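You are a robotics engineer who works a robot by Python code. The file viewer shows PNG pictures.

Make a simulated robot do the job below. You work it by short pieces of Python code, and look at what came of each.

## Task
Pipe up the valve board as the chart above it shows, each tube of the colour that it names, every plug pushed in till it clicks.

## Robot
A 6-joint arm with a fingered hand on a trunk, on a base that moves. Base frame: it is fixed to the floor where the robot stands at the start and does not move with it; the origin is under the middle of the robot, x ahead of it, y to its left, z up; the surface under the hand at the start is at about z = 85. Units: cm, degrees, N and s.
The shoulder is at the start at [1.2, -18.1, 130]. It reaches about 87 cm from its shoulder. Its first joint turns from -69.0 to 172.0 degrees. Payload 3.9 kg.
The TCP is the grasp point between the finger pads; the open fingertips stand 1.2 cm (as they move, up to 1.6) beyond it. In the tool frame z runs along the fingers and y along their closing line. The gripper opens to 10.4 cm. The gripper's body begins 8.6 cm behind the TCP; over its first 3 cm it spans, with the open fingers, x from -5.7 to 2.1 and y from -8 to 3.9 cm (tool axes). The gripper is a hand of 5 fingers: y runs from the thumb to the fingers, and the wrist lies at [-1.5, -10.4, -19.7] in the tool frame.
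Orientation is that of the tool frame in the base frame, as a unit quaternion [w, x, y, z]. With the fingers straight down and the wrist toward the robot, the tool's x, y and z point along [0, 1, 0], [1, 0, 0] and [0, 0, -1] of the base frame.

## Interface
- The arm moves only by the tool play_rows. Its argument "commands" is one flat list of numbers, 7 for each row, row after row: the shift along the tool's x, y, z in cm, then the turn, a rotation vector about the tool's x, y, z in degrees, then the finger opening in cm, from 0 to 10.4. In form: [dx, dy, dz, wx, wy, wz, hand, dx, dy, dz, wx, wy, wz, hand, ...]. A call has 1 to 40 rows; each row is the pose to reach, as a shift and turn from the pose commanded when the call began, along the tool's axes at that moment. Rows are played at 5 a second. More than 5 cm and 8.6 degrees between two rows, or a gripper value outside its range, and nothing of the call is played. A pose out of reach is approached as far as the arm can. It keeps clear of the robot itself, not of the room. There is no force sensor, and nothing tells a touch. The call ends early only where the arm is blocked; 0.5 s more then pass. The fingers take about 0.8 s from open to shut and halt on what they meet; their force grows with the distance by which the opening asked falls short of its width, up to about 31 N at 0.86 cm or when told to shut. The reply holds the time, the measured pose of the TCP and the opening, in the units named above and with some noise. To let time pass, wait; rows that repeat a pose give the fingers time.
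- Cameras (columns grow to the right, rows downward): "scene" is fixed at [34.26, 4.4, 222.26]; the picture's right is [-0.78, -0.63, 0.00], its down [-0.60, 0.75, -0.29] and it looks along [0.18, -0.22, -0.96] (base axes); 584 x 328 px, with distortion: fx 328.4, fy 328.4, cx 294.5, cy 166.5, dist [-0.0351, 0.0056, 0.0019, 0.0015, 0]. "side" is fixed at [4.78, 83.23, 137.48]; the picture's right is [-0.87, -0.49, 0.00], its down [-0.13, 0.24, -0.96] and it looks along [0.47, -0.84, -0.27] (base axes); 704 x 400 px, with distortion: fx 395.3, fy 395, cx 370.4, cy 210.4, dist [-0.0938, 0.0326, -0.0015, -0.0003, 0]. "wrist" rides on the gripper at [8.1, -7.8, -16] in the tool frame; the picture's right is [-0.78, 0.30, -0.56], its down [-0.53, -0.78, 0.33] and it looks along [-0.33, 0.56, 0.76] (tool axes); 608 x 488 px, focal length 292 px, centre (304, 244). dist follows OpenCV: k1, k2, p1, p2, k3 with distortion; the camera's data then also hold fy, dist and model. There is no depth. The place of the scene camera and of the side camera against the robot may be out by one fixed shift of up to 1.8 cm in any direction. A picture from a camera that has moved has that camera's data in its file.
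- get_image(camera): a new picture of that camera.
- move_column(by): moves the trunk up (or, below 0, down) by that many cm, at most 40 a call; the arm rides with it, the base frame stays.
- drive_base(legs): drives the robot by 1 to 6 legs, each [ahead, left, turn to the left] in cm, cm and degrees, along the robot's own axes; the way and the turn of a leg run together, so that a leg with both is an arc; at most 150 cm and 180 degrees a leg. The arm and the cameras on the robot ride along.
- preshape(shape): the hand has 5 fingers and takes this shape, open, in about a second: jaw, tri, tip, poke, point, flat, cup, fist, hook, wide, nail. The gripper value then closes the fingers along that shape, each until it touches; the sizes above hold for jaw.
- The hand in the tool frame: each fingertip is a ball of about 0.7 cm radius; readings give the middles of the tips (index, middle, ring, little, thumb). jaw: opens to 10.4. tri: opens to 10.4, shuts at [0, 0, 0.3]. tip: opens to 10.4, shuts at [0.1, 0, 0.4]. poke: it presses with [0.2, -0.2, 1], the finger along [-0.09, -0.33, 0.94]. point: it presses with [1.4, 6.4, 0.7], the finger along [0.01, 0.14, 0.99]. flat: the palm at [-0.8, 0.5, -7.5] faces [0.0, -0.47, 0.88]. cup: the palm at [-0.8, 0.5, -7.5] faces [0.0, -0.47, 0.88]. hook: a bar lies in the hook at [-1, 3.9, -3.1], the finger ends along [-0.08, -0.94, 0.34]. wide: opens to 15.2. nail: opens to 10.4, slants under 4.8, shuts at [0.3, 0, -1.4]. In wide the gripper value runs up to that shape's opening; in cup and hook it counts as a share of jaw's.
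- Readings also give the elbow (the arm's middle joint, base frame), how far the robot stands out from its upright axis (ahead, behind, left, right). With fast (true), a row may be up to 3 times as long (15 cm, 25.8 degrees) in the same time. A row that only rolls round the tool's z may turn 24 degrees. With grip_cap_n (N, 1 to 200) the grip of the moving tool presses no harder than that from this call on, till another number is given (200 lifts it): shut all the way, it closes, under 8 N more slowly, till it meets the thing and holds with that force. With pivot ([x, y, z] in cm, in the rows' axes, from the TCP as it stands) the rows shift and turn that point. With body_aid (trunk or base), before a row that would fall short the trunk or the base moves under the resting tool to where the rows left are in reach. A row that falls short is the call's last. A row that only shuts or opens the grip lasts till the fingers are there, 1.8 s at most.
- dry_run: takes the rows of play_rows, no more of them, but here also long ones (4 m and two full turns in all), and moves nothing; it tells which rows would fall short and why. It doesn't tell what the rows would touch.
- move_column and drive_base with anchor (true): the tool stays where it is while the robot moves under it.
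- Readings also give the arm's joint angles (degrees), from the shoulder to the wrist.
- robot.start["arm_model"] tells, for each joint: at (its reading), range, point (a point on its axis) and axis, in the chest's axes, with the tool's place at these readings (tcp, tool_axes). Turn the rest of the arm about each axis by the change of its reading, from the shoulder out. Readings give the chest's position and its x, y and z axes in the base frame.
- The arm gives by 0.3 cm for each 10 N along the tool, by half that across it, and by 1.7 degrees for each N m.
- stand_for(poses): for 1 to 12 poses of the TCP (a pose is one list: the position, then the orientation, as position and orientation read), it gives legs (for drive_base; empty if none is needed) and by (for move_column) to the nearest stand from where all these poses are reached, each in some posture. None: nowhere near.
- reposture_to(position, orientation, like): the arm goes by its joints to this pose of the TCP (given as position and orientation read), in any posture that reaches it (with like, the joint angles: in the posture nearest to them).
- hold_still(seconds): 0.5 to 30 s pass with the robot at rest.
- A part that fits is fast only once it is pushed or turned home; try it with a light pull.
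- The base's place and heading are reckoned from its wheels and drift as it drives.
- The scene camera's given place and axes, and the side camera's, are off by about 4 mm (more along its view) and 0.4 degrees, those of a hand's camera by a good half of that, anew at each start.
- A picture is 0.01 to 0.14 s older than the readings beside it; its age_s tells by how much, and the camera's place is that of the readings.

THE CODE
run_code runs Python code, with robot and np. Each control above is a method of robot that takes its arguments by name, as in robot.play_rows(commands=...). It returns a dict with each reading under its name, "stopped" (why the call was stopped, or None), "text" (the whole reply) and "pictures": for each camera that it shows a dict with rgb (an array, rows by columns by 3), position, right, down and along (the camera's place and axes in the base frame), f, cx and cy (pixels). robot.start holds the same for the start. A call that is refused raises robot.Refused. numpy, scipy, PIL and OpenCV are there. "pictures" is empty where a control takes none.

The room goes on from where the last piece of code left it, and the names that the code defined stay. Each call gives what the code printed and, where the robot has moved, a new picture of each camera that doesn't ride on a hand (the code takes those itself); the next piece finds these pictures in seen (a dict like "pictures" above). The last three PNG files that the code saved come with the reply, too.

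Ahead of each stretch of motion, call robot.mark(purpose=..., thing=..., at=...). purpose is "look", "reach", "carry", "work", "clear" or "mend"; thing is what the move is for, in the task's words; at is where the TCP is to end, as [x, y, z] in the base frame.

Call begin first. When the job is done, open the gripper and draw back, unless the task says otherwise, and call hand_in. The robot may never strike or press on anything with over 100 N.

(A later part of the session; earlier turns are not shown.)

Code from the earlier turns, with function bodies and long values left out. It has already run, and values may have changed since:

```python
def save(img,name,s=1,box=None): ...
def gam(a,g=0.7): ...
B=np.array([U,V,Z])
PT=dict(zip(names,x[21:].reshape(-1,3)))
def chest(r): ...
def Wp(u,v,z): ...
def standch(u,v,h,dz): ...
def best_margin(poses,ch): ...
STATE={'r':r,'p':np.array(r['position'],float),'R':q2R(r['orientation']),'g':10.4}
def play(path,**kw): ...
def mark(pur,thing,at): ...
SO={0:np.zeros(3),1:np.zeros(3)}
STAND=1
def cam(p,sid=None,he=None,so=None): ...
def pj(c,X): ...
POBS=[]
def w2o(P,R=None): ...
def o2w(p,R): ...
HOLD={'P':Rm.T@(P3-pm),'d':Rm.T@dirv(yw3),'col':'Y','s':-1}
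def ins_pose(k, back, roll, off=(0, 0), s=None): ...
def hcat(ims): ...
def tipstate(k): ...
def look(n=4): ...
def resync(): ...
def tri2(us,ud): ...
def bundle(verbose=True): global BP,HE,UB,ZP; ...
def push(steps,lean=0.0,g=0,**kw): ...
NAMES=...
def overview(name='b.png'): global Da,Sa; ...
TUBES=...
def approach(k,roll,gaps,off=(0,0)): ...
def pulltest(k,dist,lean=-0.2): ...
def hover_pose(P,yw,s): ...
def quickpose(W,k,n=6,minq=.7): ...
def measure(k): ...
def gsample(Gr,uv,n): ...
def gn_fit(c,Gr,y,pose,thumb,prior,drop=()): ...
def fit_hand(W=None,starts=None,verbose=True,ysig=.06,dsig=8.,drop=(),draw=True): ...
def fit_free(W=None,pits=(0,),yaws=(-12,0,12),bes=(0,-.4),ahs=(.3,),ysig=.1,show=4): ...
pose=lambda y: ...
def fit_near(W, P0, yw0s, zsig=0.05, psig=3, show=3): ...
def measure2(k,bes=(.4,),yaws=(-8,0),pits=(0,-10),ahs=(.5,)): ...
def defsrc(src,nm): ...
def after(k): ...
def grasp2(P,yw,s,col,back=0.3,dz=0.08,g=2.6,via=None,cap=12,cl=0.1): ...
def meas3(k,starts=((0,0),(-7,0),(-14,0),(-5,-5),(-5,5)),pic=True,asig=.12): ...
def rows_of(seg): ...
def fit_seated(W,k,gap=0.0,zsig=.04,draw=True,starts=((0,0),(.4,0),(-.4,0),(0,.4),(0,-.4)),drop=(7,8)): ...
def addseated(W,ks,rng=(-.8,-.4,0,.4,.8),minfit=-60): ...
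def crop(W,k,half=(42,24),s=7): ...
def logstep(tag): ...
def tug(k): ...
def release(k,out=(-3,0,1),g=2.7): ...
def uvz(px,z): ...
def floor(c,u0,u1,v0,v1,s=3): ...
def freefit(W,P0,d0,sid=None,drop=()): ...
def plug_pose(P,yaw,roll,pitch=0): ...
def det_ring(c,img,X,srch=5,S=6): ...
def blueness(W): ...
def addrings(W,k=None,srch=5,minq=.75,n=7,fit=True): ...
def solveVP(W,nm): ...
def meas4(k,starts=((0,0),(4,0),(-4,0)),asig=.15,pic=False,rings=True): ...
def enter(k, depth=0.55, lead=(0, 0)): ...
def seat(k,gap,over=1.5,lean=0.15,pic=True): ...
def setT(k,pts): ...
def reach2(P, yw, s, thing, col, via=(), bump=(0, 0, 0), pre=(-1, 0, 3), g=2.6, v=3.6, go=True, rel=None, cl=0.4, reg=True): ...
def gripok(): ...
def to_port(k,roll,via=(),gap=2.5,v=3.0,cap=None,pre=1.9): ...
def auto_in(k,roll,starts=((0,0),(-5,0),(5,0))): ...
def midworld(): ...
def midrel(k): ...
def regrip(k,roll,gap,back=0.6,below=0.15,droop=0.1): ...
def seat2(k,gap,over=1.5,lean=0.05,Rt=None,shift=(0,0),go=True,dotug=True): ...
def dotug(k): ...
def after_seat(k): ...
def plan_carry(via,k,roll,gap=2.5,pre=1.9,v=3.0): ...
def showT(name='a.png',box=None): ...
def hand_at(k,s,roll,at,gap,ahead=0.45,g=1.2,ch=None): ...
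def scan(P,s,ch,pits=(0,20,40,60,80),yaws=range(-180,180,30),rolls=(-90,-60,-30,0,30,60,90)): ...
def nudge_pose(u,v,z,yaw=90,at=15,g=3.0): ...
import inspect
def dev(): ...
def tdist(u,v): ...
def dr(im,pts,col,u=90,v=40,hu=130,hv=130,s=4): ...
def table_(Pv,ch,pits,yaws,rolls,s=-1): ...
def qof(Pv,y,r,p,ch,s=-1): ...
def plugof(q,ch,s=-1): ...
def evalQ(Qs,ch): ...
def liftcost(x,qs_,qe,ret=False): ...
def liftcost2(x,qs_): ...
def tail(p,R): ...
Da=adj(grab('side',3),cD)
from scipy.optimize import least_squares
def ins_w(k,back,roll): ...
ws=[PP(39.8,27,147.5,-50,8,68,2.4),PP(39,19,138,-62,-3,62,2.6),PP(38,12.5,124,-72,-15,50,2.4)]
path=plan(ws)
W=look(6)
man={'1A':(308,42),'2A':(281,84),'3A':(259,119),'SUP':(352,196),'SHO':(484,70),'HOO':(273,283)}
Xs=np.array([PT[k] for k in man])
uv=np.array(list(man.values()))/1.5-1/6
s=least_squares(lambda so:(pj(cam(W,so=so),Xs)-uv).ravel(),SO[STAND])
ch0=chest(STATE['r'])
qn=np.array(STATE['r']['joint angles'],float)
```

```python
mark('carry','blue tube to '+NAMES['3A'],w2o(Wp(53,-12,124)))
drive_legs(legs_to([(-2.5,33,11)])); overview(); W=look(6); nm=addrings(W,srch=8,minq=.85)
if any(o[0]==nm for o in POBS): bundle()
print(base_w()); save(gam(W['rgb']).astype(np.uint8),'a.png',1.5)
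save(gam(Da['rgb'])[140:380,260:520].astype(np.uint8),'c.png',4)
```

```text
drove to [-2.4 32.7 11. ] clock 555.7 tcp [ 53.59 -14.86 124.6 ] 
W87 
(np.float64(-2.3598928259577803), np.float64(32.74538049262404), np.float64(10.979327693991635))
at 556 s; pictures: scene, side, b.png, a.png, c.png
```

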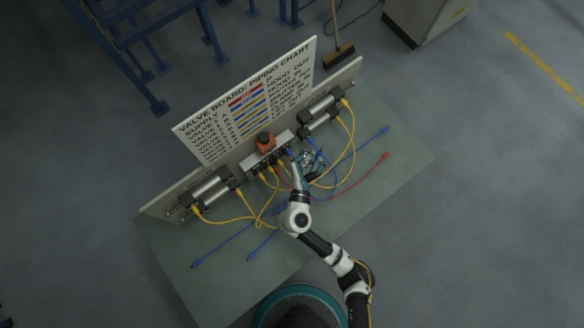

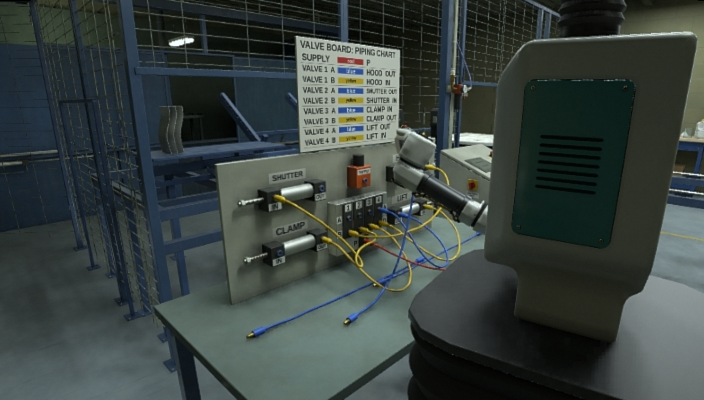

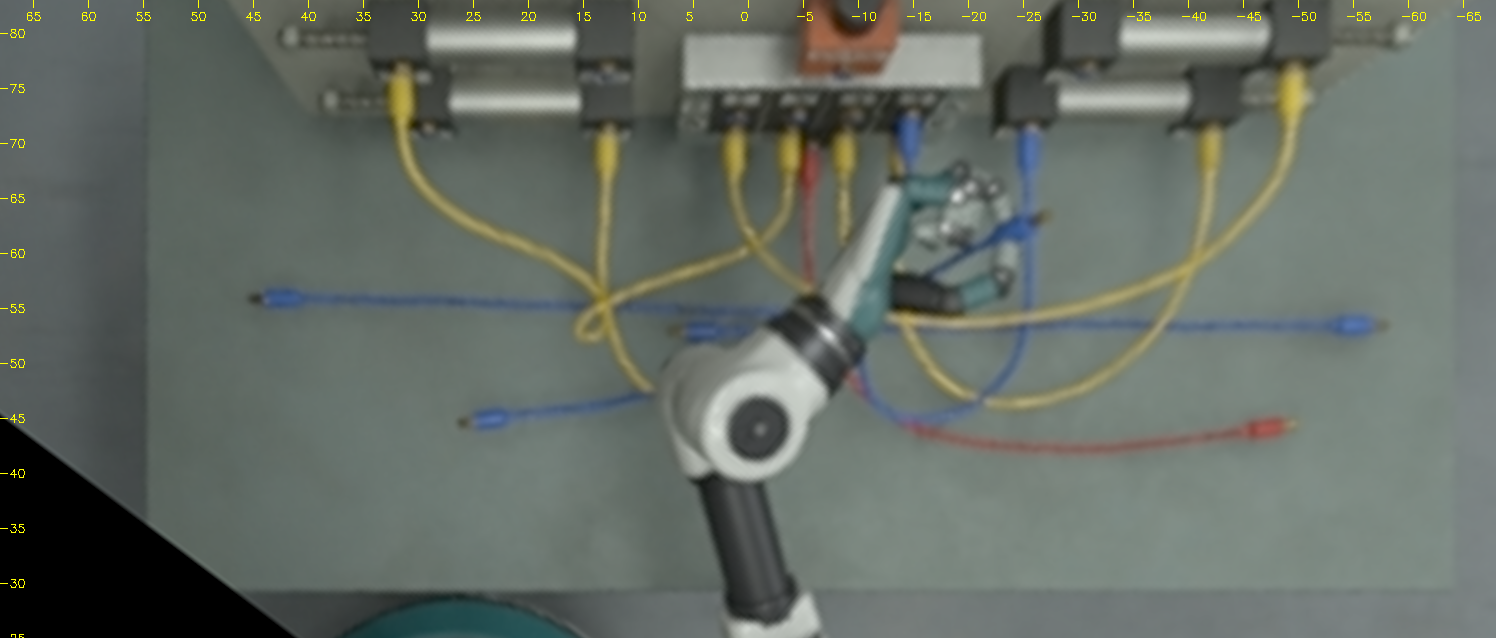

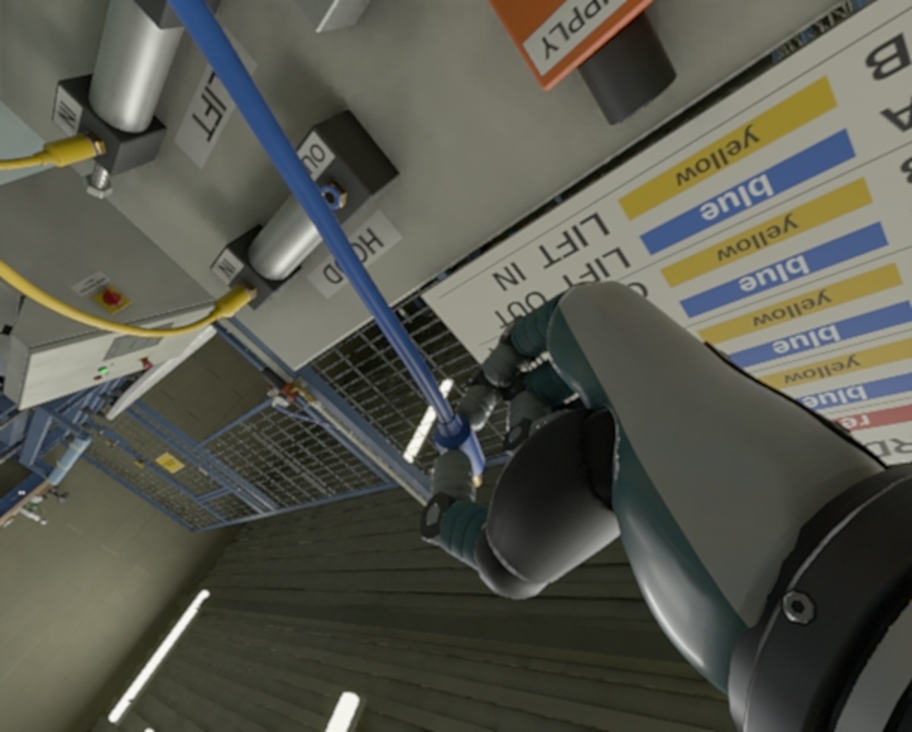

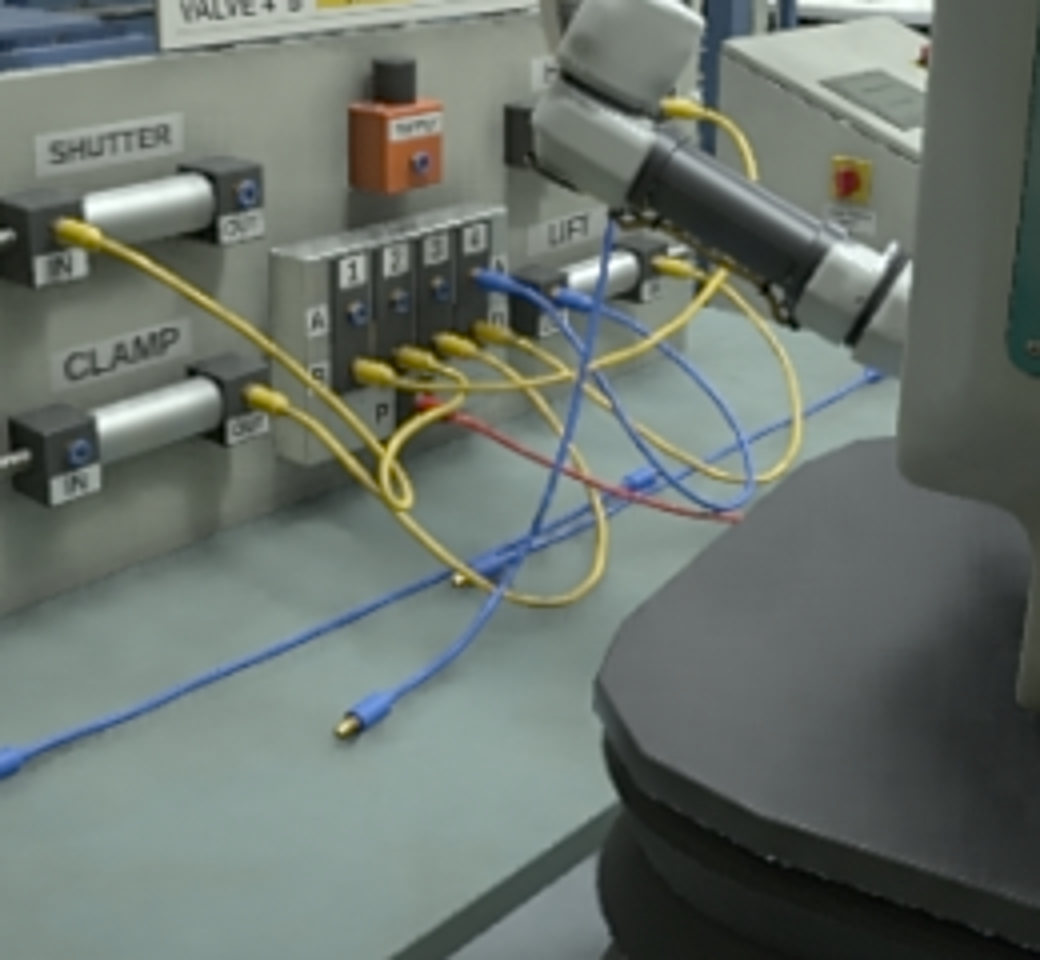

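```python
defsrc('''def tri2(topuv,sidepx,zs=(85.3,118)):
    # topuv: (u,v) read in the top view (plane ZP); sidepx: polyline in side-camera pixels
    Dd=np.array(sidepx,float); t=np.r_[0,np.cumsum(np.linalg.norm(np.diff(Dd,axis=0),axis=1))]; tt=np.linspace(0,t[-1],300); Dd=np.c_[np.interp(tt,t,Dd[:,0]),np.interp(tt,t,Dd[:,1])]
    C=[];XX=[]; c0=np.array(Sa['position'])
    for u,v in topuv:
        P=Wp(u,v,ZP); z=np.linspace(*zs,140); X=c0+(P-c0)*((z-c0[2])/(P[2]-c0[2]))[:,None]
        d=np.linalg.norm(pjd(Da,X)[:,None]-Dd[None],axis=2); C.append(d.min(0)); XX.append(X[d.argmin(0)])
    C=np.array(C); A=C.copy()+0.004*np.abs(np.arange(300)[None]-np.linspace(0,299,len(C))[:,None]); bk=[]
    for i in range(1,len(C)):
        bk.append([int(A[i-1][:j+1].argmin()) for j in range(300)]); A[i]+=np.minimum.accumulate(A[i-1])
    j=int(A[-1].argmin()); js=[j]
    for b in bk[::-1]: j=b[j]; js.append(j)
    js=js[::-1]; P=np.array([XX[i][j] for i,j in enumerate(js)]); print('res',np.round([C[i,j] for i,j in enumerate(js)],1)); print((P@B.T).round(1).tolist()); return P
''','tri2')
tp=lambda pts:[(83-y/11,68-x/11) for x,y in pts]
Y3=tri2(tp([(737,195),(760,245),(800,287),(860,310),(950,322),(1050,313),(1130,293),(1200,262),(1260,200),(1290,130)]),np.array([(385,376),(430,386),(480,386),(540,380),(600,367),(650,345),(690,312),(720,278),(748,220),(752,160),(735,125),(690,106)])/4+[259.6,139.6])
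TUBES['Y3']=Y3
for k_,T_ in TUBES.items(): print(k_,(T_@B.T).round(0).tolist())
for roll in (-15,-20,-25,-30,-35):
    for gap in (0,2.5): hand_at('3A',-1,roll,47,gap,ahead=0.55)
```

```text
res [0.  0.3 0.2 0.2 0.2 0.2 0.2 0.8 0.1 0.3]
[[62.5, 2.0, 97.1], [58.3, 0.1, 97.3], [54.7, -3.2, 97.8], [52.8, -8.1, 98.0], [51.5, -15.3, 99.4], [51.9, -22.8, 101.8], [52.9, -28.0, 105.1], [54.3, -31.5, 110.0], [58.5, -35.3, 111.6], [63.4, -37.1, 112.6]]
Y1 [[65.0, 28.0, 113.0], [62.0, 27.0, 112.0], [59.0, 26.0, 111.0], [57.0, 22.0, 107.0], [56.0, 19.0, 104.0], [55.0, 15.0, 100.0], [53.0, 13.0, 97.0], [51.0, 13.0, 96.0], [51.0, 15.0, 95.0], [52.0, 14.0, 97.0], [54.0, 12.0, 98.0], [56.0, 8.0, 98.0], [57.0, 3.0, 98.0], [59.0, 0.0, 98.0], [61.0, -2.0, 97.0], [64.0, -2.0, 97.0]]
Y2 [[65.0, 13.0, 98.0], [59.0, 13.0, 97.0], [55.0, 13.0, 95.0], [50.0, 12.0, 92.0], [47.0, 9.0, 88.0], [46.0, 4.0, 86.0], [47.0, -1.0, 86.0], [50.0, -5.0, 87.0], [54.0, -7.0, 91.0], [59.0, -7.0, 95.0], [64.0, -7.0, 97.0]]
R [[65.0, -5.0, 92.0], [60.0, -4.0, 92.0], [55.0, -5.0, 91.0], [50.0, -7.0, 89.0], [46.0, -11.0, 87.0], [44.0, -17.0, 86.0], [42.0, -22.0, 85.0], [42.0, -30.0, 86.0], [42.0, -38.0, 86.0], [44.0, -47.0, 85.0]]
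Y4 [[64.0, -11.0, 97.0], [60.0, -11.0, 96.0], [56.0, -11.0, 95.0], [53.0, -13.0, 92.0], [49.0, -16.0, 89.0], [47.0, -20.0, 86.0], [47.0, -25.0, 86.0], [48.0, -30.0, 87.0], [50.0, -33.0, 89.0], [53.0, -36.0, 92.0], [57.0, -37.0, 95.0], [61.0, -37.0, 97.0], [65.0, -37.0, 98.0]]
B3 [[64.0, -22.0, 98.0], [58.0, -22.0, 96.0], [52.0, -22.0, 92.0], [47.0, -20.0, 88.0], [44.0, -15.0, 87.0], [46.0, -10.0, 90.0], [51.0, -9.0, 94.0], [57.0, -10.0, 100.0], [64.0, -11.0, 101.0]]
Y3 [[63.0, 2.0, 97.0], [58.0, 0.0, 97.0], [55.0, -3.0, 98.0], [53.0, -8.0, 98.0], [52.0, -15.0, 99.0], [52.0, -23.0, 102.0], [53.0, -28.0, 105.0], [54.0, -32.0, 110.0], [59.0, -35.0, 112.0], [63.0, -37.0, 113.0]]
3A -1 roll -15 at 47 gap 0 m 24 (-0.1, 'tip', '4A') {'B3': (0.8, 'tip')}
3A -1 roll -15 at 47 gap 2.5 m 30 (0.5, 'tip', '4A') {'B3': (1.0, 'tip')}
3A -1 roll -20 at 47 gap 0 m 26 (0.2, 'tip', '4A') {'B3': (1.1, 'tip')}
3A -1 roll -20 at 47 gap 2.5 m 31 (0.7, 'tip', '4A') {'B3': (1.3, 'tip')}
3A -1 roll -25 at 47 gap 0 m 27 (0.6, 'tip', '4A') {'B3': (1.4, 'tip')}
3A -1 roll -25 at 47 gap 2.5 m 33 (1.0, 'tip', '4A') {}
3A -1 roll -30 at 47 gap 0 m 28 (0.9, 'tip', '4A') {}
3A -1 roll -30 at 47 gap 2.5 m 34 (1.2, 'tip', '4A') {}
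3A -1 roll -35 at 47 gap 0 m 29 (0.9, 'rpip', '2A') {}
3A -1 roll -35 at 47 gap 2.5 m 35 (1.5, 'tip', '4A') {}
at 556 s; pictures: none, as the robot has not moved
```

```python
k='3A'; ROLL=-28
via=[PP(52.5,-10,115,-48,-20,33,2.8),PP(55,-7.5,106.5,-20,-26,12,2.6)]
path=plan_carry(via,k,ROLL,gap=3.0,v=2.4); qs(path,3)
```

```text
tubes {'Y1': (3.4, 'ipip', 15), 'Y2': (3.5, 'itip', 16), 'R': (7.7, 'itip', 15), 'Y4': (5.3, 'ttip', 16), 'B3': (2.1, 'tip', 16), 'Y3': (3.8, 'ipip', 13)}
rows 17 ikerr 0.01 margin 28 maxdq 15 clear (1.6, 'tip', '4A', 16) q [25, 41, 79, 55, -69, -115]
True [[47.0, -15.0, 124.0], [47.0, -13.0, 119.0], [48.0, -11.0, 112.0], [50.0, -9.0, 107.0], [55.0, -9.0, 103.0], [57.0, -9.0, 102.0]]
[[14, 35, 102, -42, -66, -39], [4, 41, 111, -25, -65, -38], [-7, 53, 114, -1, -56, -38], [-4, 56, 109, 30, -50, -63], [16, 47, 90, 55, -64, -105], [25, 41, 79, 55, -69, -115]]
at 556 s; pictures: scene, side
```

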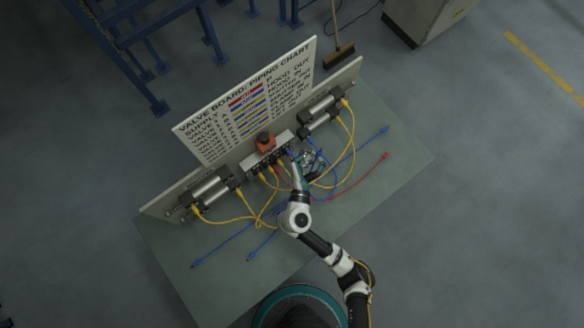

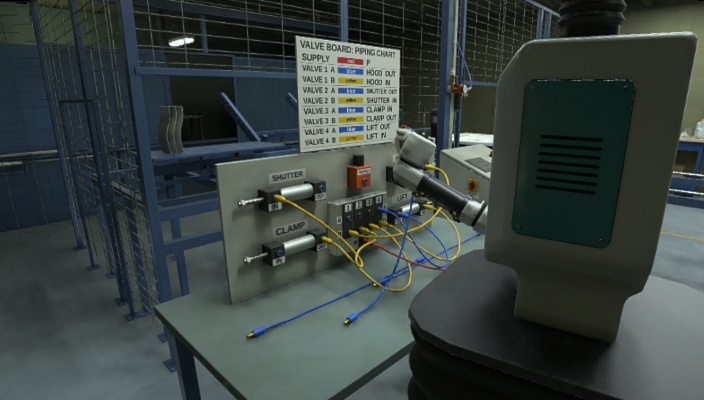

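```python
mark('carry','blue plug to '+NAMES[k],path[-1][0]); play(path); W=look(8)
nm=addrings(W,k,srch=8,minq=.85)
if any(o[0]==nm for o in POBS): bundle()
im=fit_hand(starts=[(0,0),(6,0),(-6,0),(0,5),(0,-5)]); tipstate(k)
save(hcat([gam(W['rgb']).astype(np.uint8),im]),'a.png')
```

```text
t 560.8 uvz [ 58.22  -9.12 100.81] err [ 0.17  0.   -0.1 ] (reply [ 0.08  0.05 -0.13] ) rot 0.2 grip 0.66 tips [0.31, 1.15, -1.24] [0.12, -1.36, -1.41] q [25, 41, 80, 54, -70, -115] 
W88 SHO(3.7,-2.3 q0.96 n151) CLI(1.7,-4.2 q0.86 n35)
rms 0.51 HE [-0.14  0.04  0.22  0.01 -0.11 -0.14] sd [0.03 0.02 0.04 0.04 0.03 0.04] board [  0.25  67.38  -4.56   4.62 101.52  97.01  92.29 112.22  17.53  32.55  97.62 112.64   0.04] SO [5.71, 1.5, 3.91] ZP 85.85 lastVP [-0.02 -0.01  0.01  0.    0.02  0.01] viewrms [0.4, 0.6, 0.3, 0.1]
  fit -45.1 [-0.28 -0.09 -0.78] pitch -4.6 yaw 1.5 |  fit -44.6 [-0.28 -0.1  -0.76] pitch -4.7 yaw 2.7 | below tips 0.07 ahead 0.73
  POOR FIT
tip rel port (in,left,up) [-0.82  0.17 -0.13] gap face-mouth 2.52 dir yaw -0.5 pitch 0.1
at 561 s; pictures: scene, side, a.png
```

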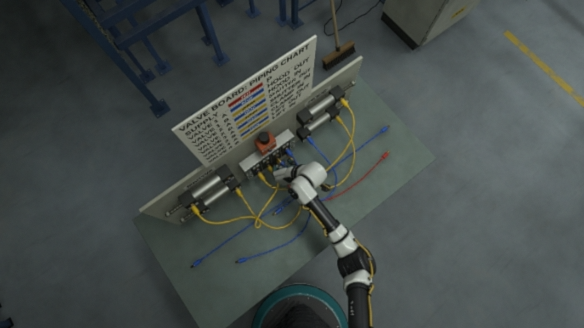

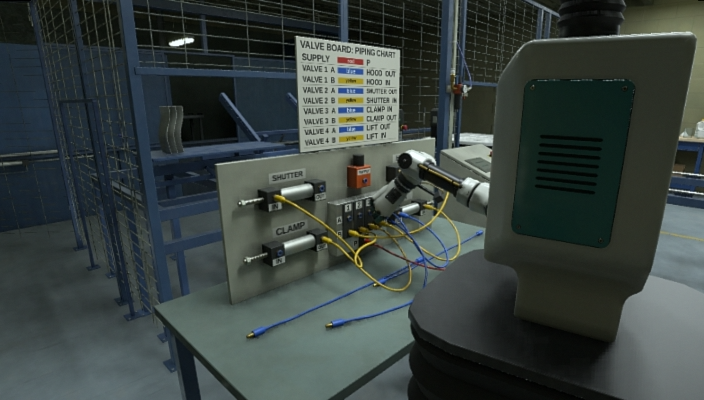

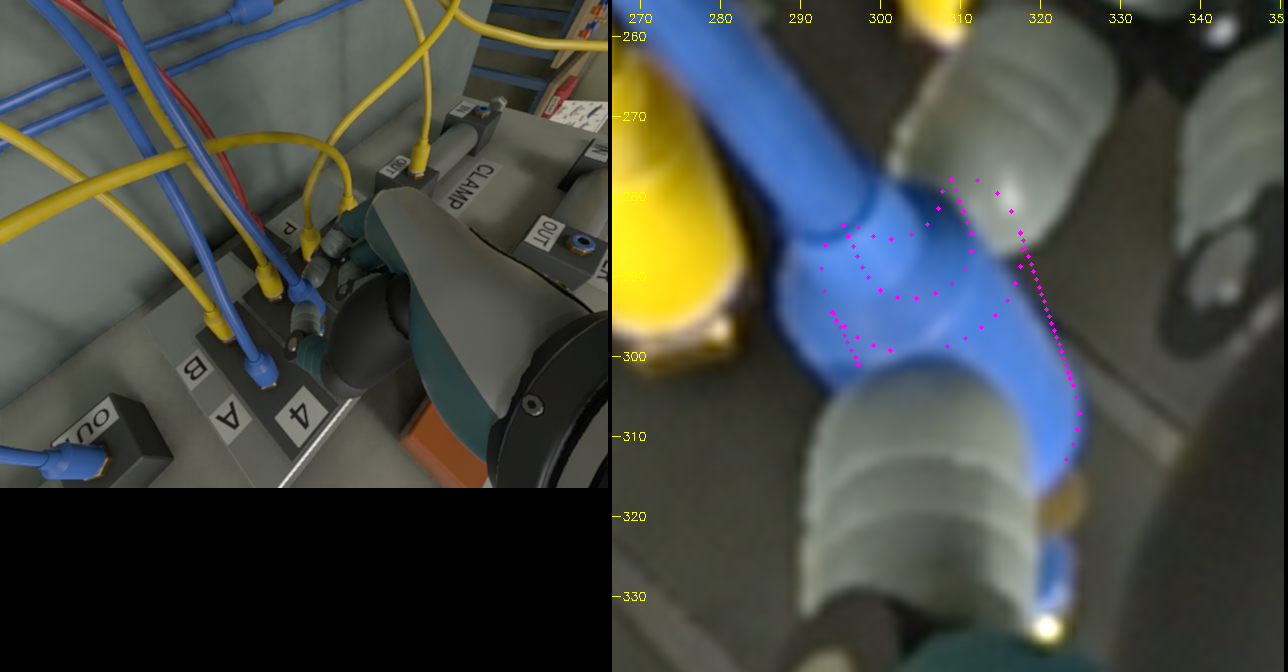

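```python
W=look(12)
P_,d_,im=fit_free(W,pits=(-25,-16,-8),yaws=(-6,0,6),bes=(0.1,),ahs=(.45,.75),show=8)
ims=addseated(W,['4A','3B','4B','2B','LIO','CLO'])
save(hcat([im]+ims[:2]),'a.png')
```

```text
-75.8 [-0.09 -0.23 -0.85] [-12.24   4.1 ] below 0.22 ahead 0.51
 -75.6 [-0.07 -0.23 -0.85] [-12.18   4.24] below 0.22 ahead 0.49
 -75.6 [-0.09 -0.23 -0.85] [-12.39   4.24] below 0.22 ahead 0.51
 -75.6 [-0.09 -0.22 -0.83] [-12.28   4.05] below 0.23 ahead 0.52
 -75.5 [-0.08 -0.23 -0.85] [-12.28   4.13] below 0.22 ahead 0.50
 -75.3 [-0.1  -0.21 -0.82] [-12.36   4.09] below 0.24 ahead 0.54
 -75.2 [-0.09 -0.22 -0.83] [-12.43   4.03] below 0.23 ahead 0.53
 -75.0 [-0.13 -0.18 -0.77] [-12.51   4.06] below 0.27 ahead 0.59
4A fit -73 [0.27 0.1  0.07] [ 1.61 -0.51]
3B fit -81 [0.22 0.05 0.03] [ 2.51 -0.19]
4B fit -76 [0.01 0.07 0.02] [ 1.23 -1.34]
2B fit -64 [0.09 0.04 0.  ] [-1.32 -0.85]
CLO fit -80 [0.09 0.13 0.01] [ 0.69 -0.81]
at 561 s; pictures: a.png
```

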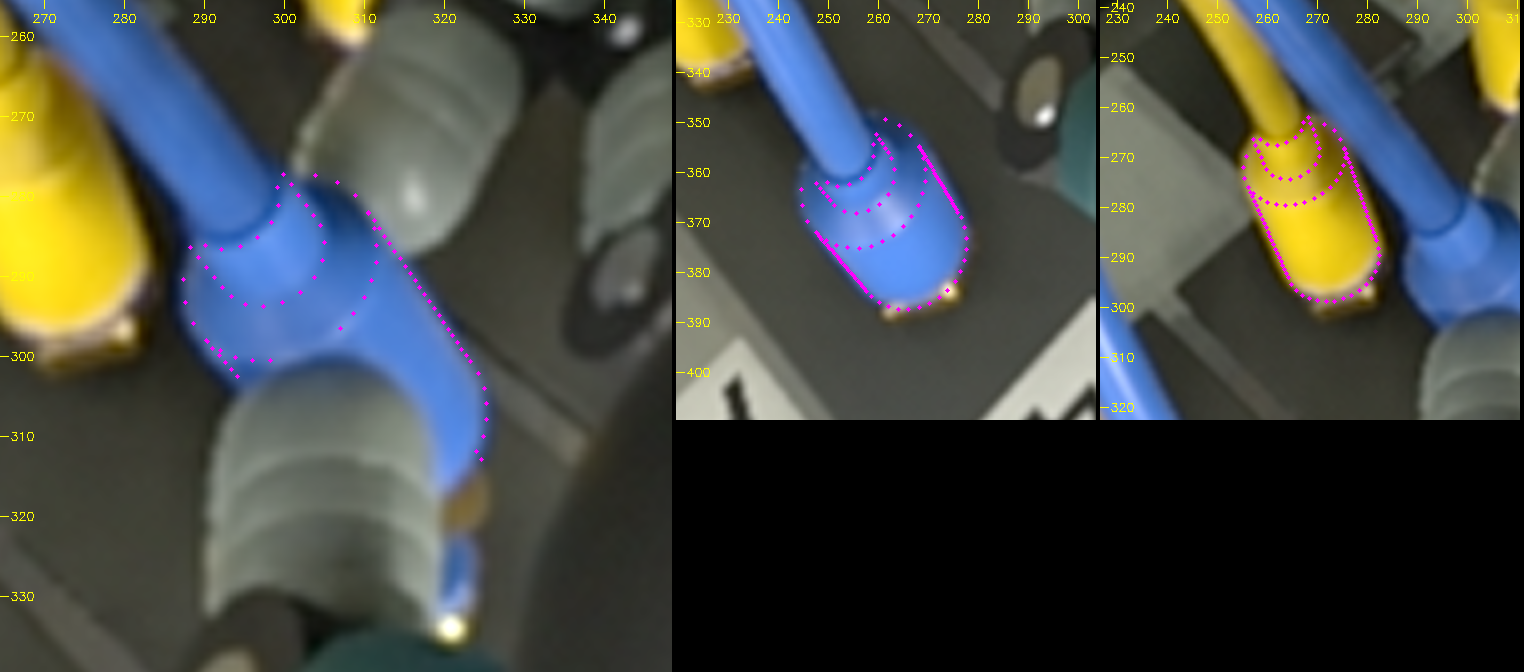

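```python
HOLD.update(P=P_,d=d_); bundle(); tipstate(k)
ok=approach(k,ROLL,[2.4,2.05]); print(ok)
if ok: look(10); tip=meas4(k,pic=True)
```

```text
rms 0.62 HE [-0.14  0.03  0.22  0.02 -0.12 -0.15] sd [0.03 0.02 0.04 0.04 0.03 0.04] board [  0.22  67.4   -4.56   4.62 101.52  97.01  92.29 112.22  17.53  32.55  97.63 112.65   0.04] SO [5.7, 1.47, 3.88] ZP 85.85 lastVP [-0.09 -0.05  0.05 -0.02 -0.07 -0.1 ] viewrms [0.6, 0.3, 0.1, 2.7]
tip rel port (in,left,up) [-0.97  0.62  0.38] gap face-mouth 2.62 dir yaw 10.3 pitch 9.7
rows 3 ikerr 0.00 margin 31 maxdq 7 clear (1.4, 'tip', '4A', 0) q [35, 35, 71, 41, -79, -106]
t 562.1 uvz [ 58.42  -9.28 100.81] err [-0.17  0.03  0.05] (reply [-0.14  0.    0.08] ) rot 0.2 grip 0.62 tips [0.31, 1.15, -1.24] [-0.06, -1.2, -1.58] q [35, 35, 73, 41, -80, -105] 
True
W90 
  fit -66.5 [-0.3  -0.04 -0.58] pitch -14.1 yaw 5.2 |  fit -66.4 [-0.3  -0.05 -0.58] pitch -14.1 yaw 5.1 | below tips 0.46 ahead 0.80
tip rel port (in,left,up) [-0.18  0.22 -0.06] gap face-mouth 1.88 dir yaw 1.9 pitch 1.0
at 562 s; pictures: scene, side, a.png
```

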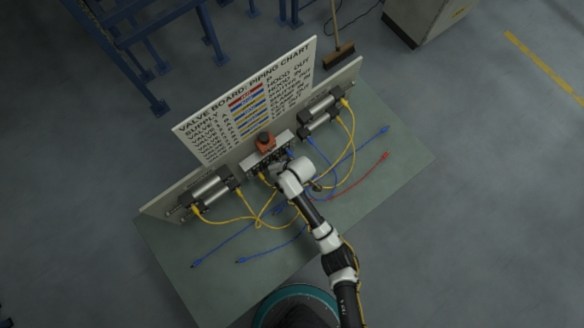

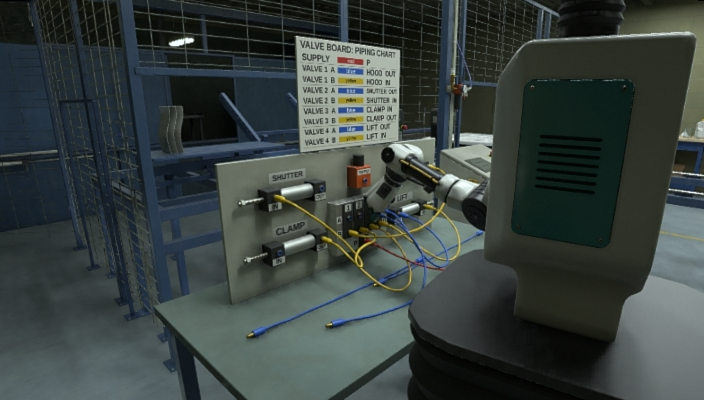

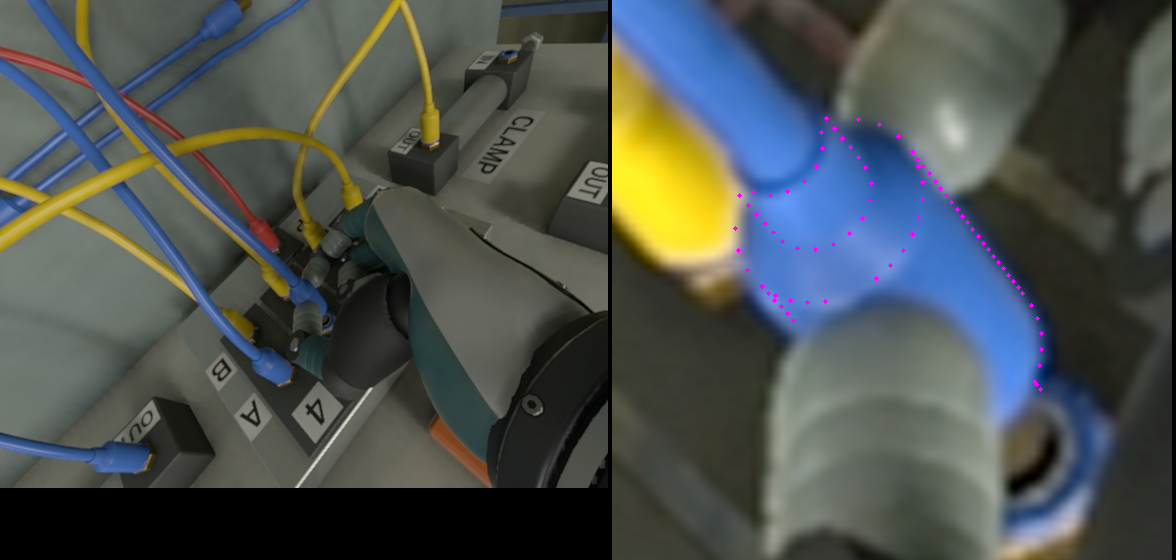

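```python
defsrc('''def pinview(k,W=None,half=22,s=18):
    W=W or STATE['W']; c=wcam(W); tc=toolcam(W); m=pj(c,PT[k])[0]; bx=(int(m[0]-half),int(m[1]-half),int(m[0]+half),int(m[1]+half))
    a=np.asarray(W['rgb'],np.float32)[bx[1]:bx[3],bx[0]:bx[2]]; a=cv2.resize(a,None,fx=s,fy=s,interpolation=cv2.INTER_LANCZOS4); lo,hi=np.percentile(a,[.5,98]); im=(np.clip((a-lo)/(hi-lo),0,1)**.7*255).astype(np.uint8).copy(); raw=im.copy()
    f=lambda uv:((uv-bx[:2]+.5)*s).astype(np.int32); t=np.linspace(0,6.28,28)[:,None]
    for r in (.4,.72):
        for x in f(pj(c,PT[k]+r*(np.cos(t)*VB+np.sin(t)*Z))): cv2.circle(im,tuple(x),2,(0,255,0),-1)
    d=HOLD['d']; e1=np.cross(d,[0,1,0]); e1/=np.linalg.norm(e1); e2=np.cross(d,e1)
    for a_,r in ((PH+PINL,.36),(PH,.8)):
        for x in f(pj(tc,HOLD['P']+a_*d+r*(np.cos(t)*e1+np.sin(t)*e2))): cv2.circle(im,tuple(x),2,(255,0,255),-1)
    o=f(pj(c,PT[k]))[0]
    for v,n in ((VB,'L'),(Z,'up'),(-UB,'out')):
        x=f(pj(c,PT[k]+v))[0]; cv2.line(im,tuple(o),tuple(x),(255,255,0),1); cv2.putText(im,n,tuple(x),0,.6,(255,255,0),1)
    return hcat([raw,im])
''','pinview')
W=look(16); save(pinview(k),'a.png')
```

```text
at 562 s; pictures: a.png
```

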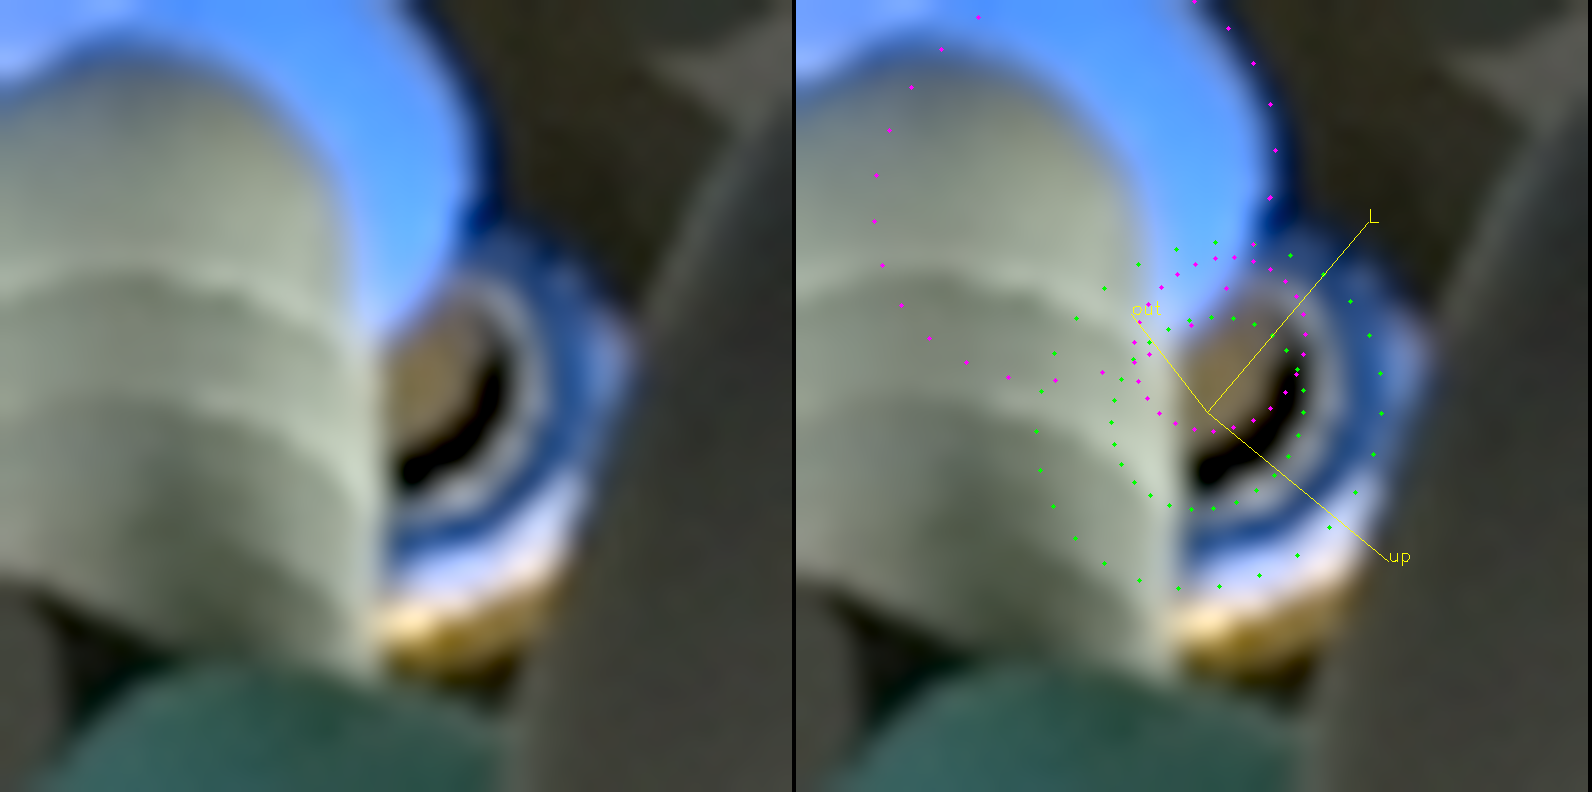

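```python
mark('work','push the plug into '+NAMES[k],ins_pose(k,0,ROLL)[0])
resync(); push([0.3,0.62,0.95]); dev(); W=look(12); save(pinview(k),'b.png'); y=portstate(k,1.0)
```

```text
t 563.1 uvz [ 59.3   -9.43 100.75] err [-0.07 -0.1  -0.06] (reply [ 0.03 -0.04  0.05] ) rot 0.2 grip 0.63 tips [0.31, 1.15, -1.24] [-0.06, -1.2, -1.58] q [37, 34, 69, 39, -80, -107] 
dev [-0.07 -0.1  -0.06 -0.18  0.1   0.05] [[0.31, 1.15, -1.24], [-0.06, -1.2, -1.58]] 0.0011 [-3.18  0.29  0.17]
W91 
 -71.1 gap 1.70 off [-0.02 -0.02] pitch,yaw [-11.96   3.58]
 -68.6 gap 1.43 off [0.01 0.03] pitch,yaw [-0.43  1.79]
 -68.6 gap 1.39 off [0.01 0.02] pitch,yaw [-0.16  1.55]
[-0.14 -0.67 -1.4 ] [-3.4 12.6] ahead 0.05 below -0.18 side -0.66 [-3.18  0.29  0.17] -0.02
at 563 s; pictures: scene, side, b.png, a.png
```

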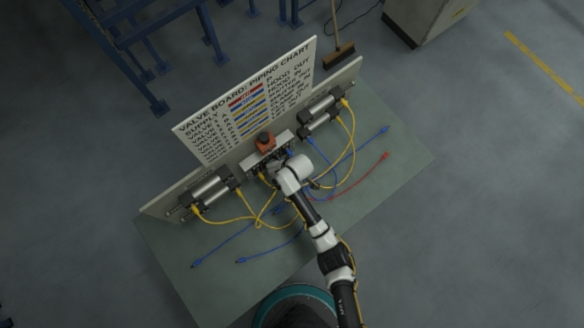

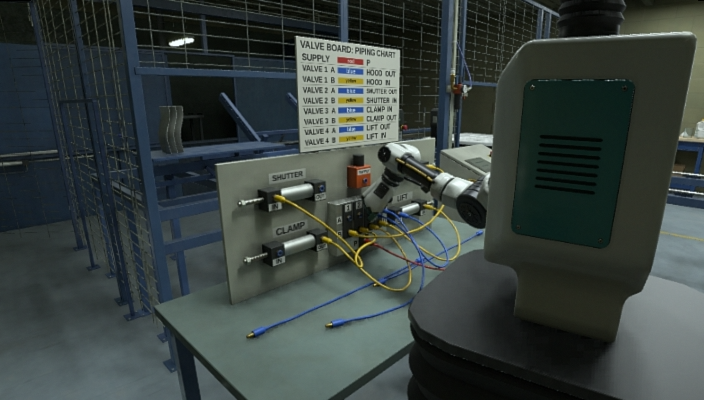

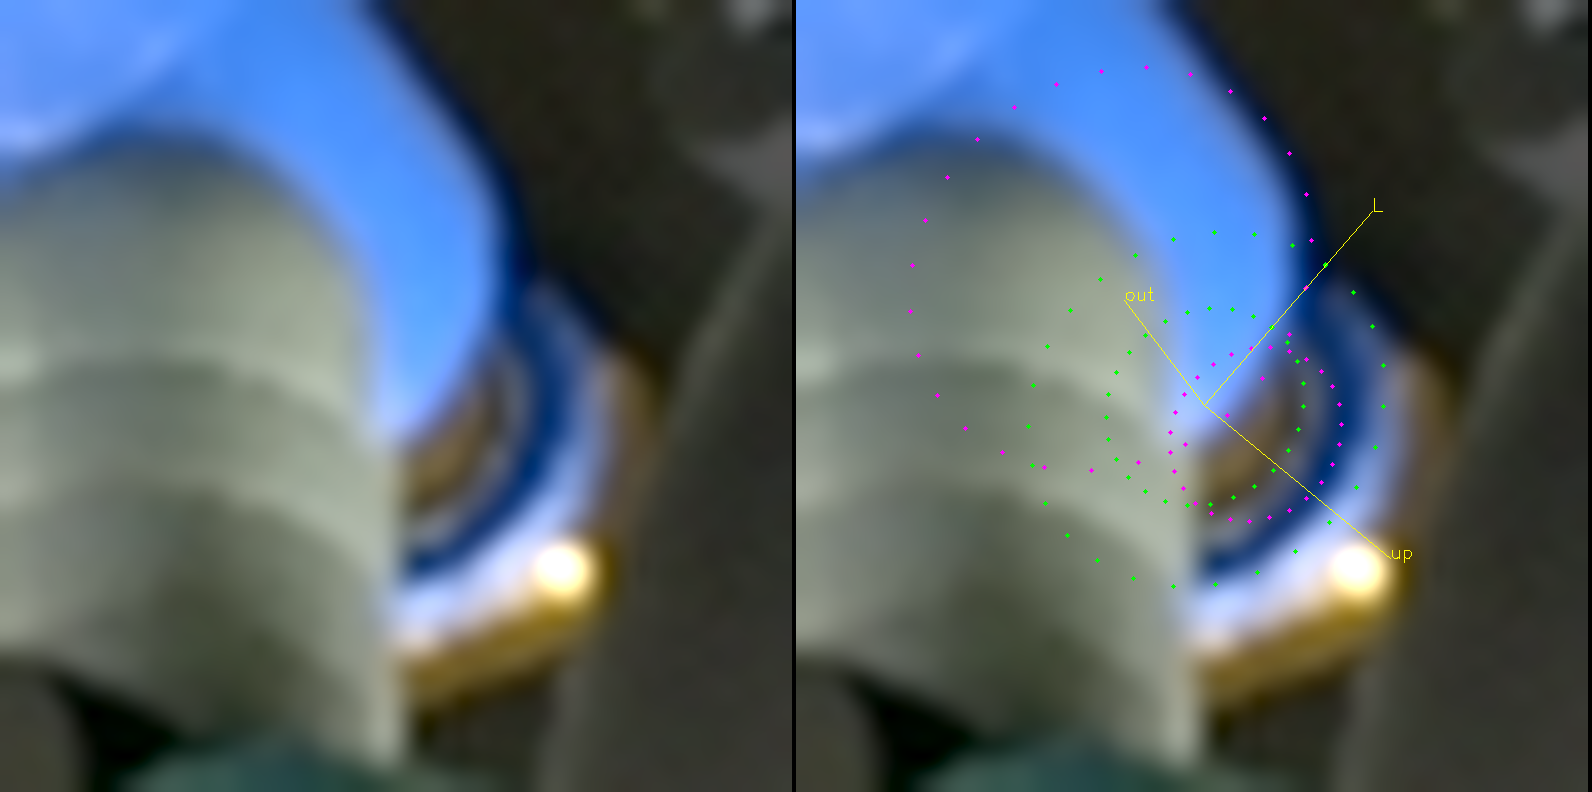

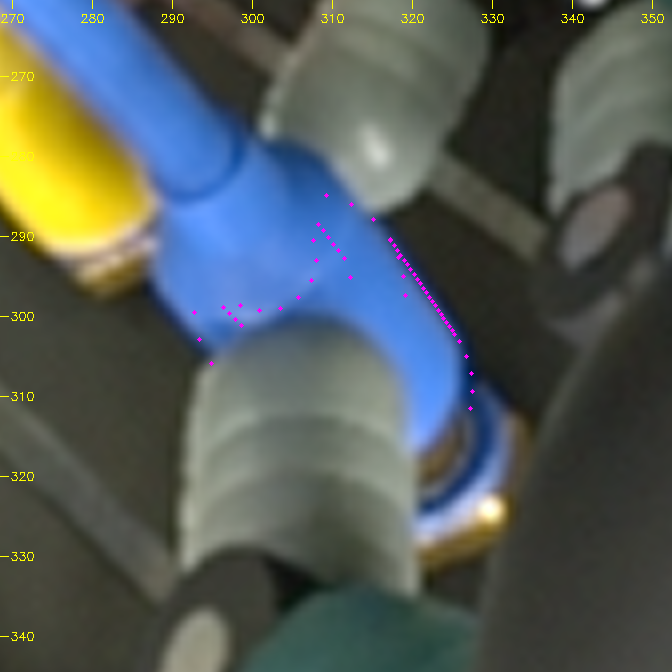

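```python
defsrc('''def hold_from_port(k,gap):
    pm,Rm=o2w(*meas()); HOLD.update(P=Rm.T@(PT[k]-(gap+PH)*UB-pm),d=Rm.T@UB); s=HOLD['s']; P,d=HOLD['P'],HOLD['d']; ft=np.array(STATE['r']['fingertips']); mid=(ft[0]+ft[4])/2; dn=np.array([-s*d[2],0,s*d[0]])
    print(P,np.round(hangles(s,d),1),'ahead %.2f below %.2f side %.2f'%((P-mid)@d,(P-mid)@dn,(P+(mid-P)@d*d)[1]-mid[1]))
''','hold_from_port')
hold_from_port(k,1.18)
ok=goin(k,0.58,pivot=10); dev(); W=look(12); save(hcat([pinview(k),crop(W,k,(44,44),9)]),'a.png')
```

```text
[-0.24 -0.16 -0.8 ] [-12.4   3.9] ahead 0.63 below 0.29 side -0.18
rows 6 ikerr 0.01 margin 27 maxdq 3 clear (0.5, 'lpip', 'valve', 1) q [32, 37, 73, 46, -70, -112]
t 564.7 uvz [ 59.89  -9.36 100.86] err [-0.23 -0.04 -0.11] (reply [-0.13  0.03 -0.13] ) rot 0.7 grip 0.62 tips [0.42, 1.08, -1.29] [0.21, -1.42, -1.4] q [31, 36, 74, 45, -71, -111] 
dev [-0.22 -0.04 -0.1   0.1   0.62 -0.23] [[0.42, 1.08, -1.29], [0.21, -1.42, -1.4]] 0.0006 [-2.86  0.13  0.04]
at 565 s; pictures: scene, side
```

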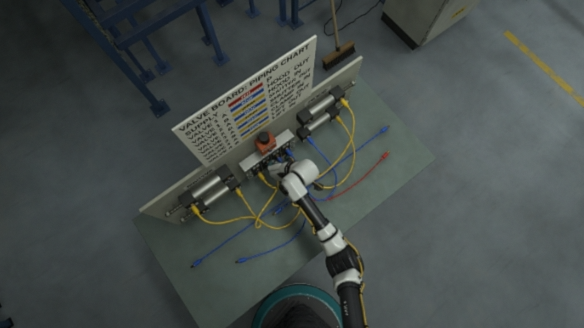

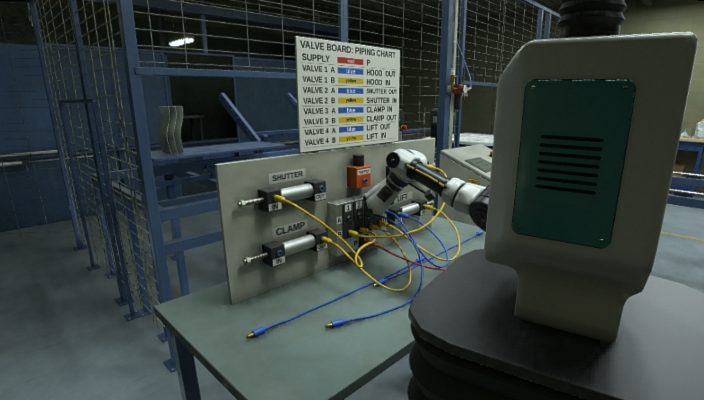

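```python
save(hcat([pinview(k,half=30,s=11),crop(W,k,(36,36),9)]),'a.png')
P_,d_,im=fit_free(W,pits=(-10,-3,3),yaws=(-3,4),bes=(0.1,),ahs=(.45,.7),show=3); HOLD.update(P=P_,d=d_); tipstate(k); save(im,'b.png')
```

```text
-79.9 [ 0.16 -0.32 -1.06] [-4.87  5.28] below 0.11 ahead 0.29
 -79.8 [ 0.16 -0.32 -1.05] [-4.88  5.28] below 0.11 ahead 0.29
 -79.7 [ 0.16 -0.32 -1.05] [-4.83  5.16] below 0.11 ahead 0.30
tip rel port (in,left,up) [0.5  0.05 0.09] gap face-mouth 1.19 dir yaw 2.1 pitch 1.0
at 565 s; pictures: a.png, b.png
```

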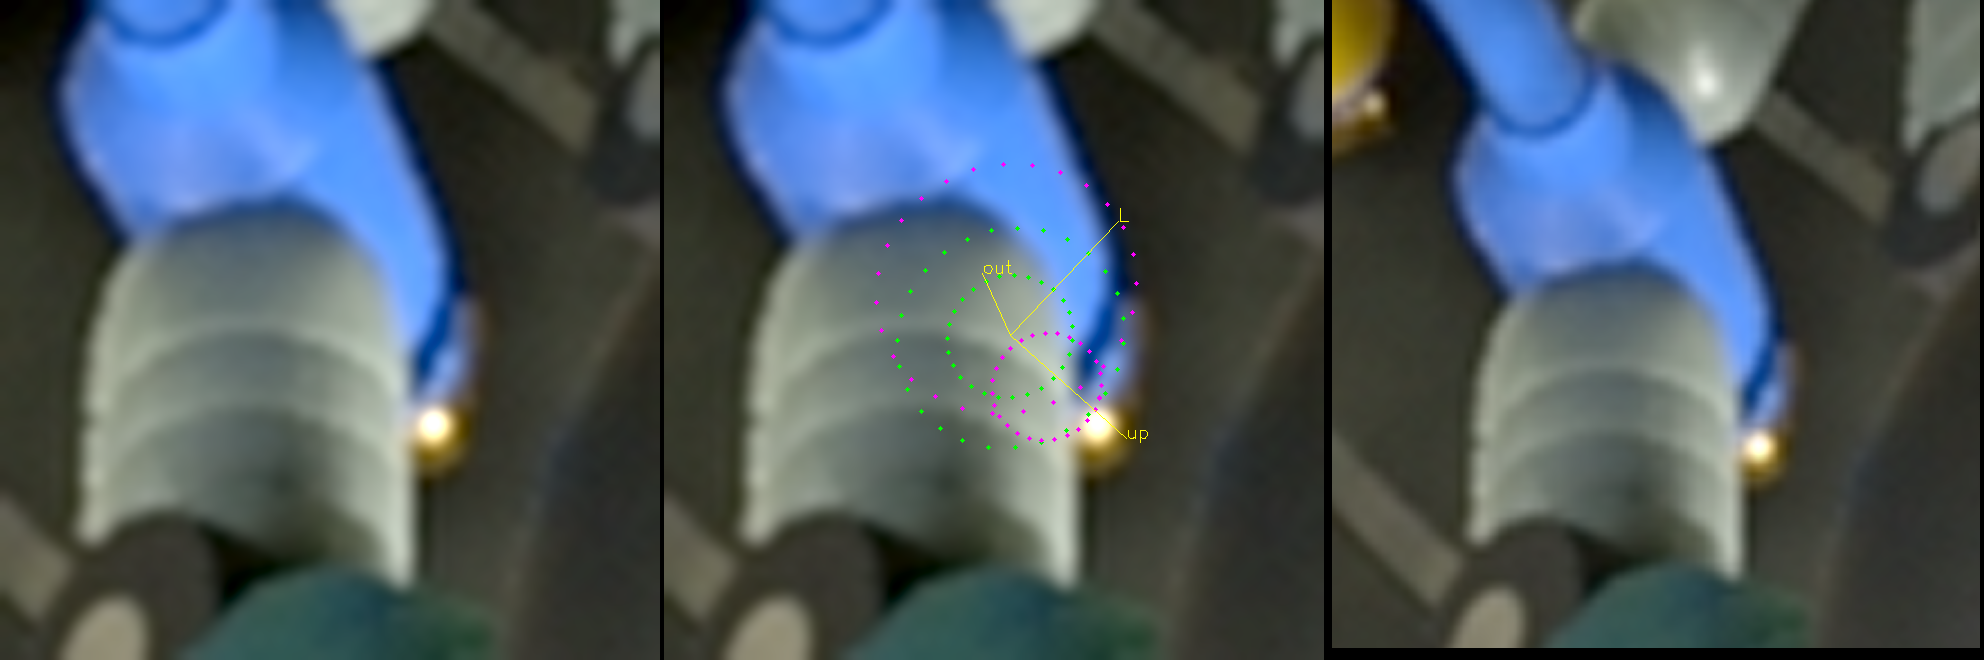

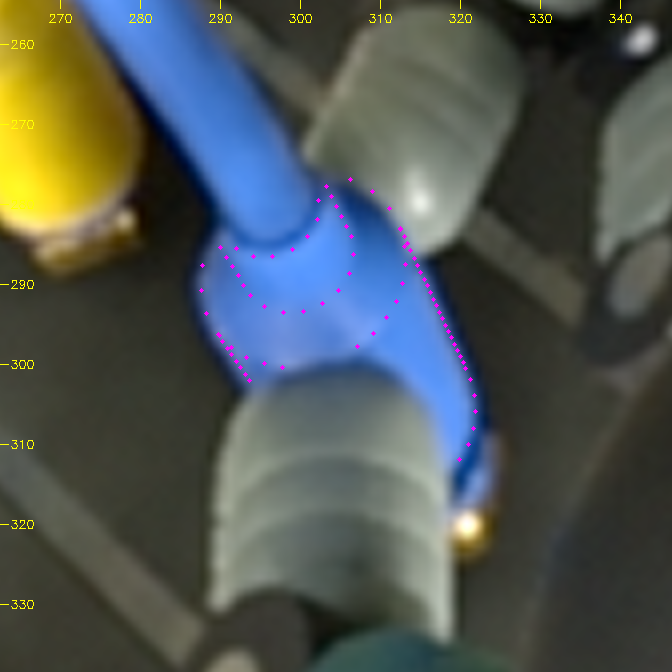

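```python
print(seat3(k,1.0,centre=(-0.06,-0.06),top=1.3)); dev(); W=look(12); save(hcat([pinview(k,half=30,s=10),crop(W,k,(36,36),9)]),'a.png')
P_,d_,im=fit_free(W,pits=(-10,-3,3),yaws=(-3,4),bes=(0.1,),ahs=(.1,.45),show=3); HOLD.update(P=P_,d=d_); tipstate(k)
```

```text
rows 9 ikerr 0.00 margin 29 maxdq 2 clear (0.2, 'lpip', 'valve', 4) q [35, 35, 69, 45, -70, -115]
t 566.8 uvz [ 61.09  -9.25 101.02] err [-0.73  0.23  0.11] (reply [-0.7  0.2  0.1] ) rot 0.7 grip 0.96 tips [0.32, 1.2, -1.5] [0.57, -1.37, -1.47] q [36, 34, 69, 44, -71, -114] 
('press', 62.29, -0.72, -0.0021) tips rel port [-1.86  0.4   0.16]
True
dev [-0.72  0.22  0.12  0.13  0.69 -0.12] [[0.32, 1.2, -1.5], [0.57, -1.37, -1.47]] -0.0021 [-1.86  0.4   0.16]
 -72.9 [ 0.36 -0.3  -1.  ] [-5.48  4.36] below 0.30 ahead 0.37
 -72.2 [ 0.32 -0.25 -0.93] [-5.15  4.3 ] below 0.33 ahead 0.45
 -71.7 [ 0.25 -0.21 -0.84] [-5.71  3.69] below 0.36 ahead 0.56
tip rel port (in,left,up) [1.59 0.15 0.13] gap face-mouth 0.10 dir yaw 1.7 pitch 1.9
at 567 s; pictures: scene, side, a.png
```

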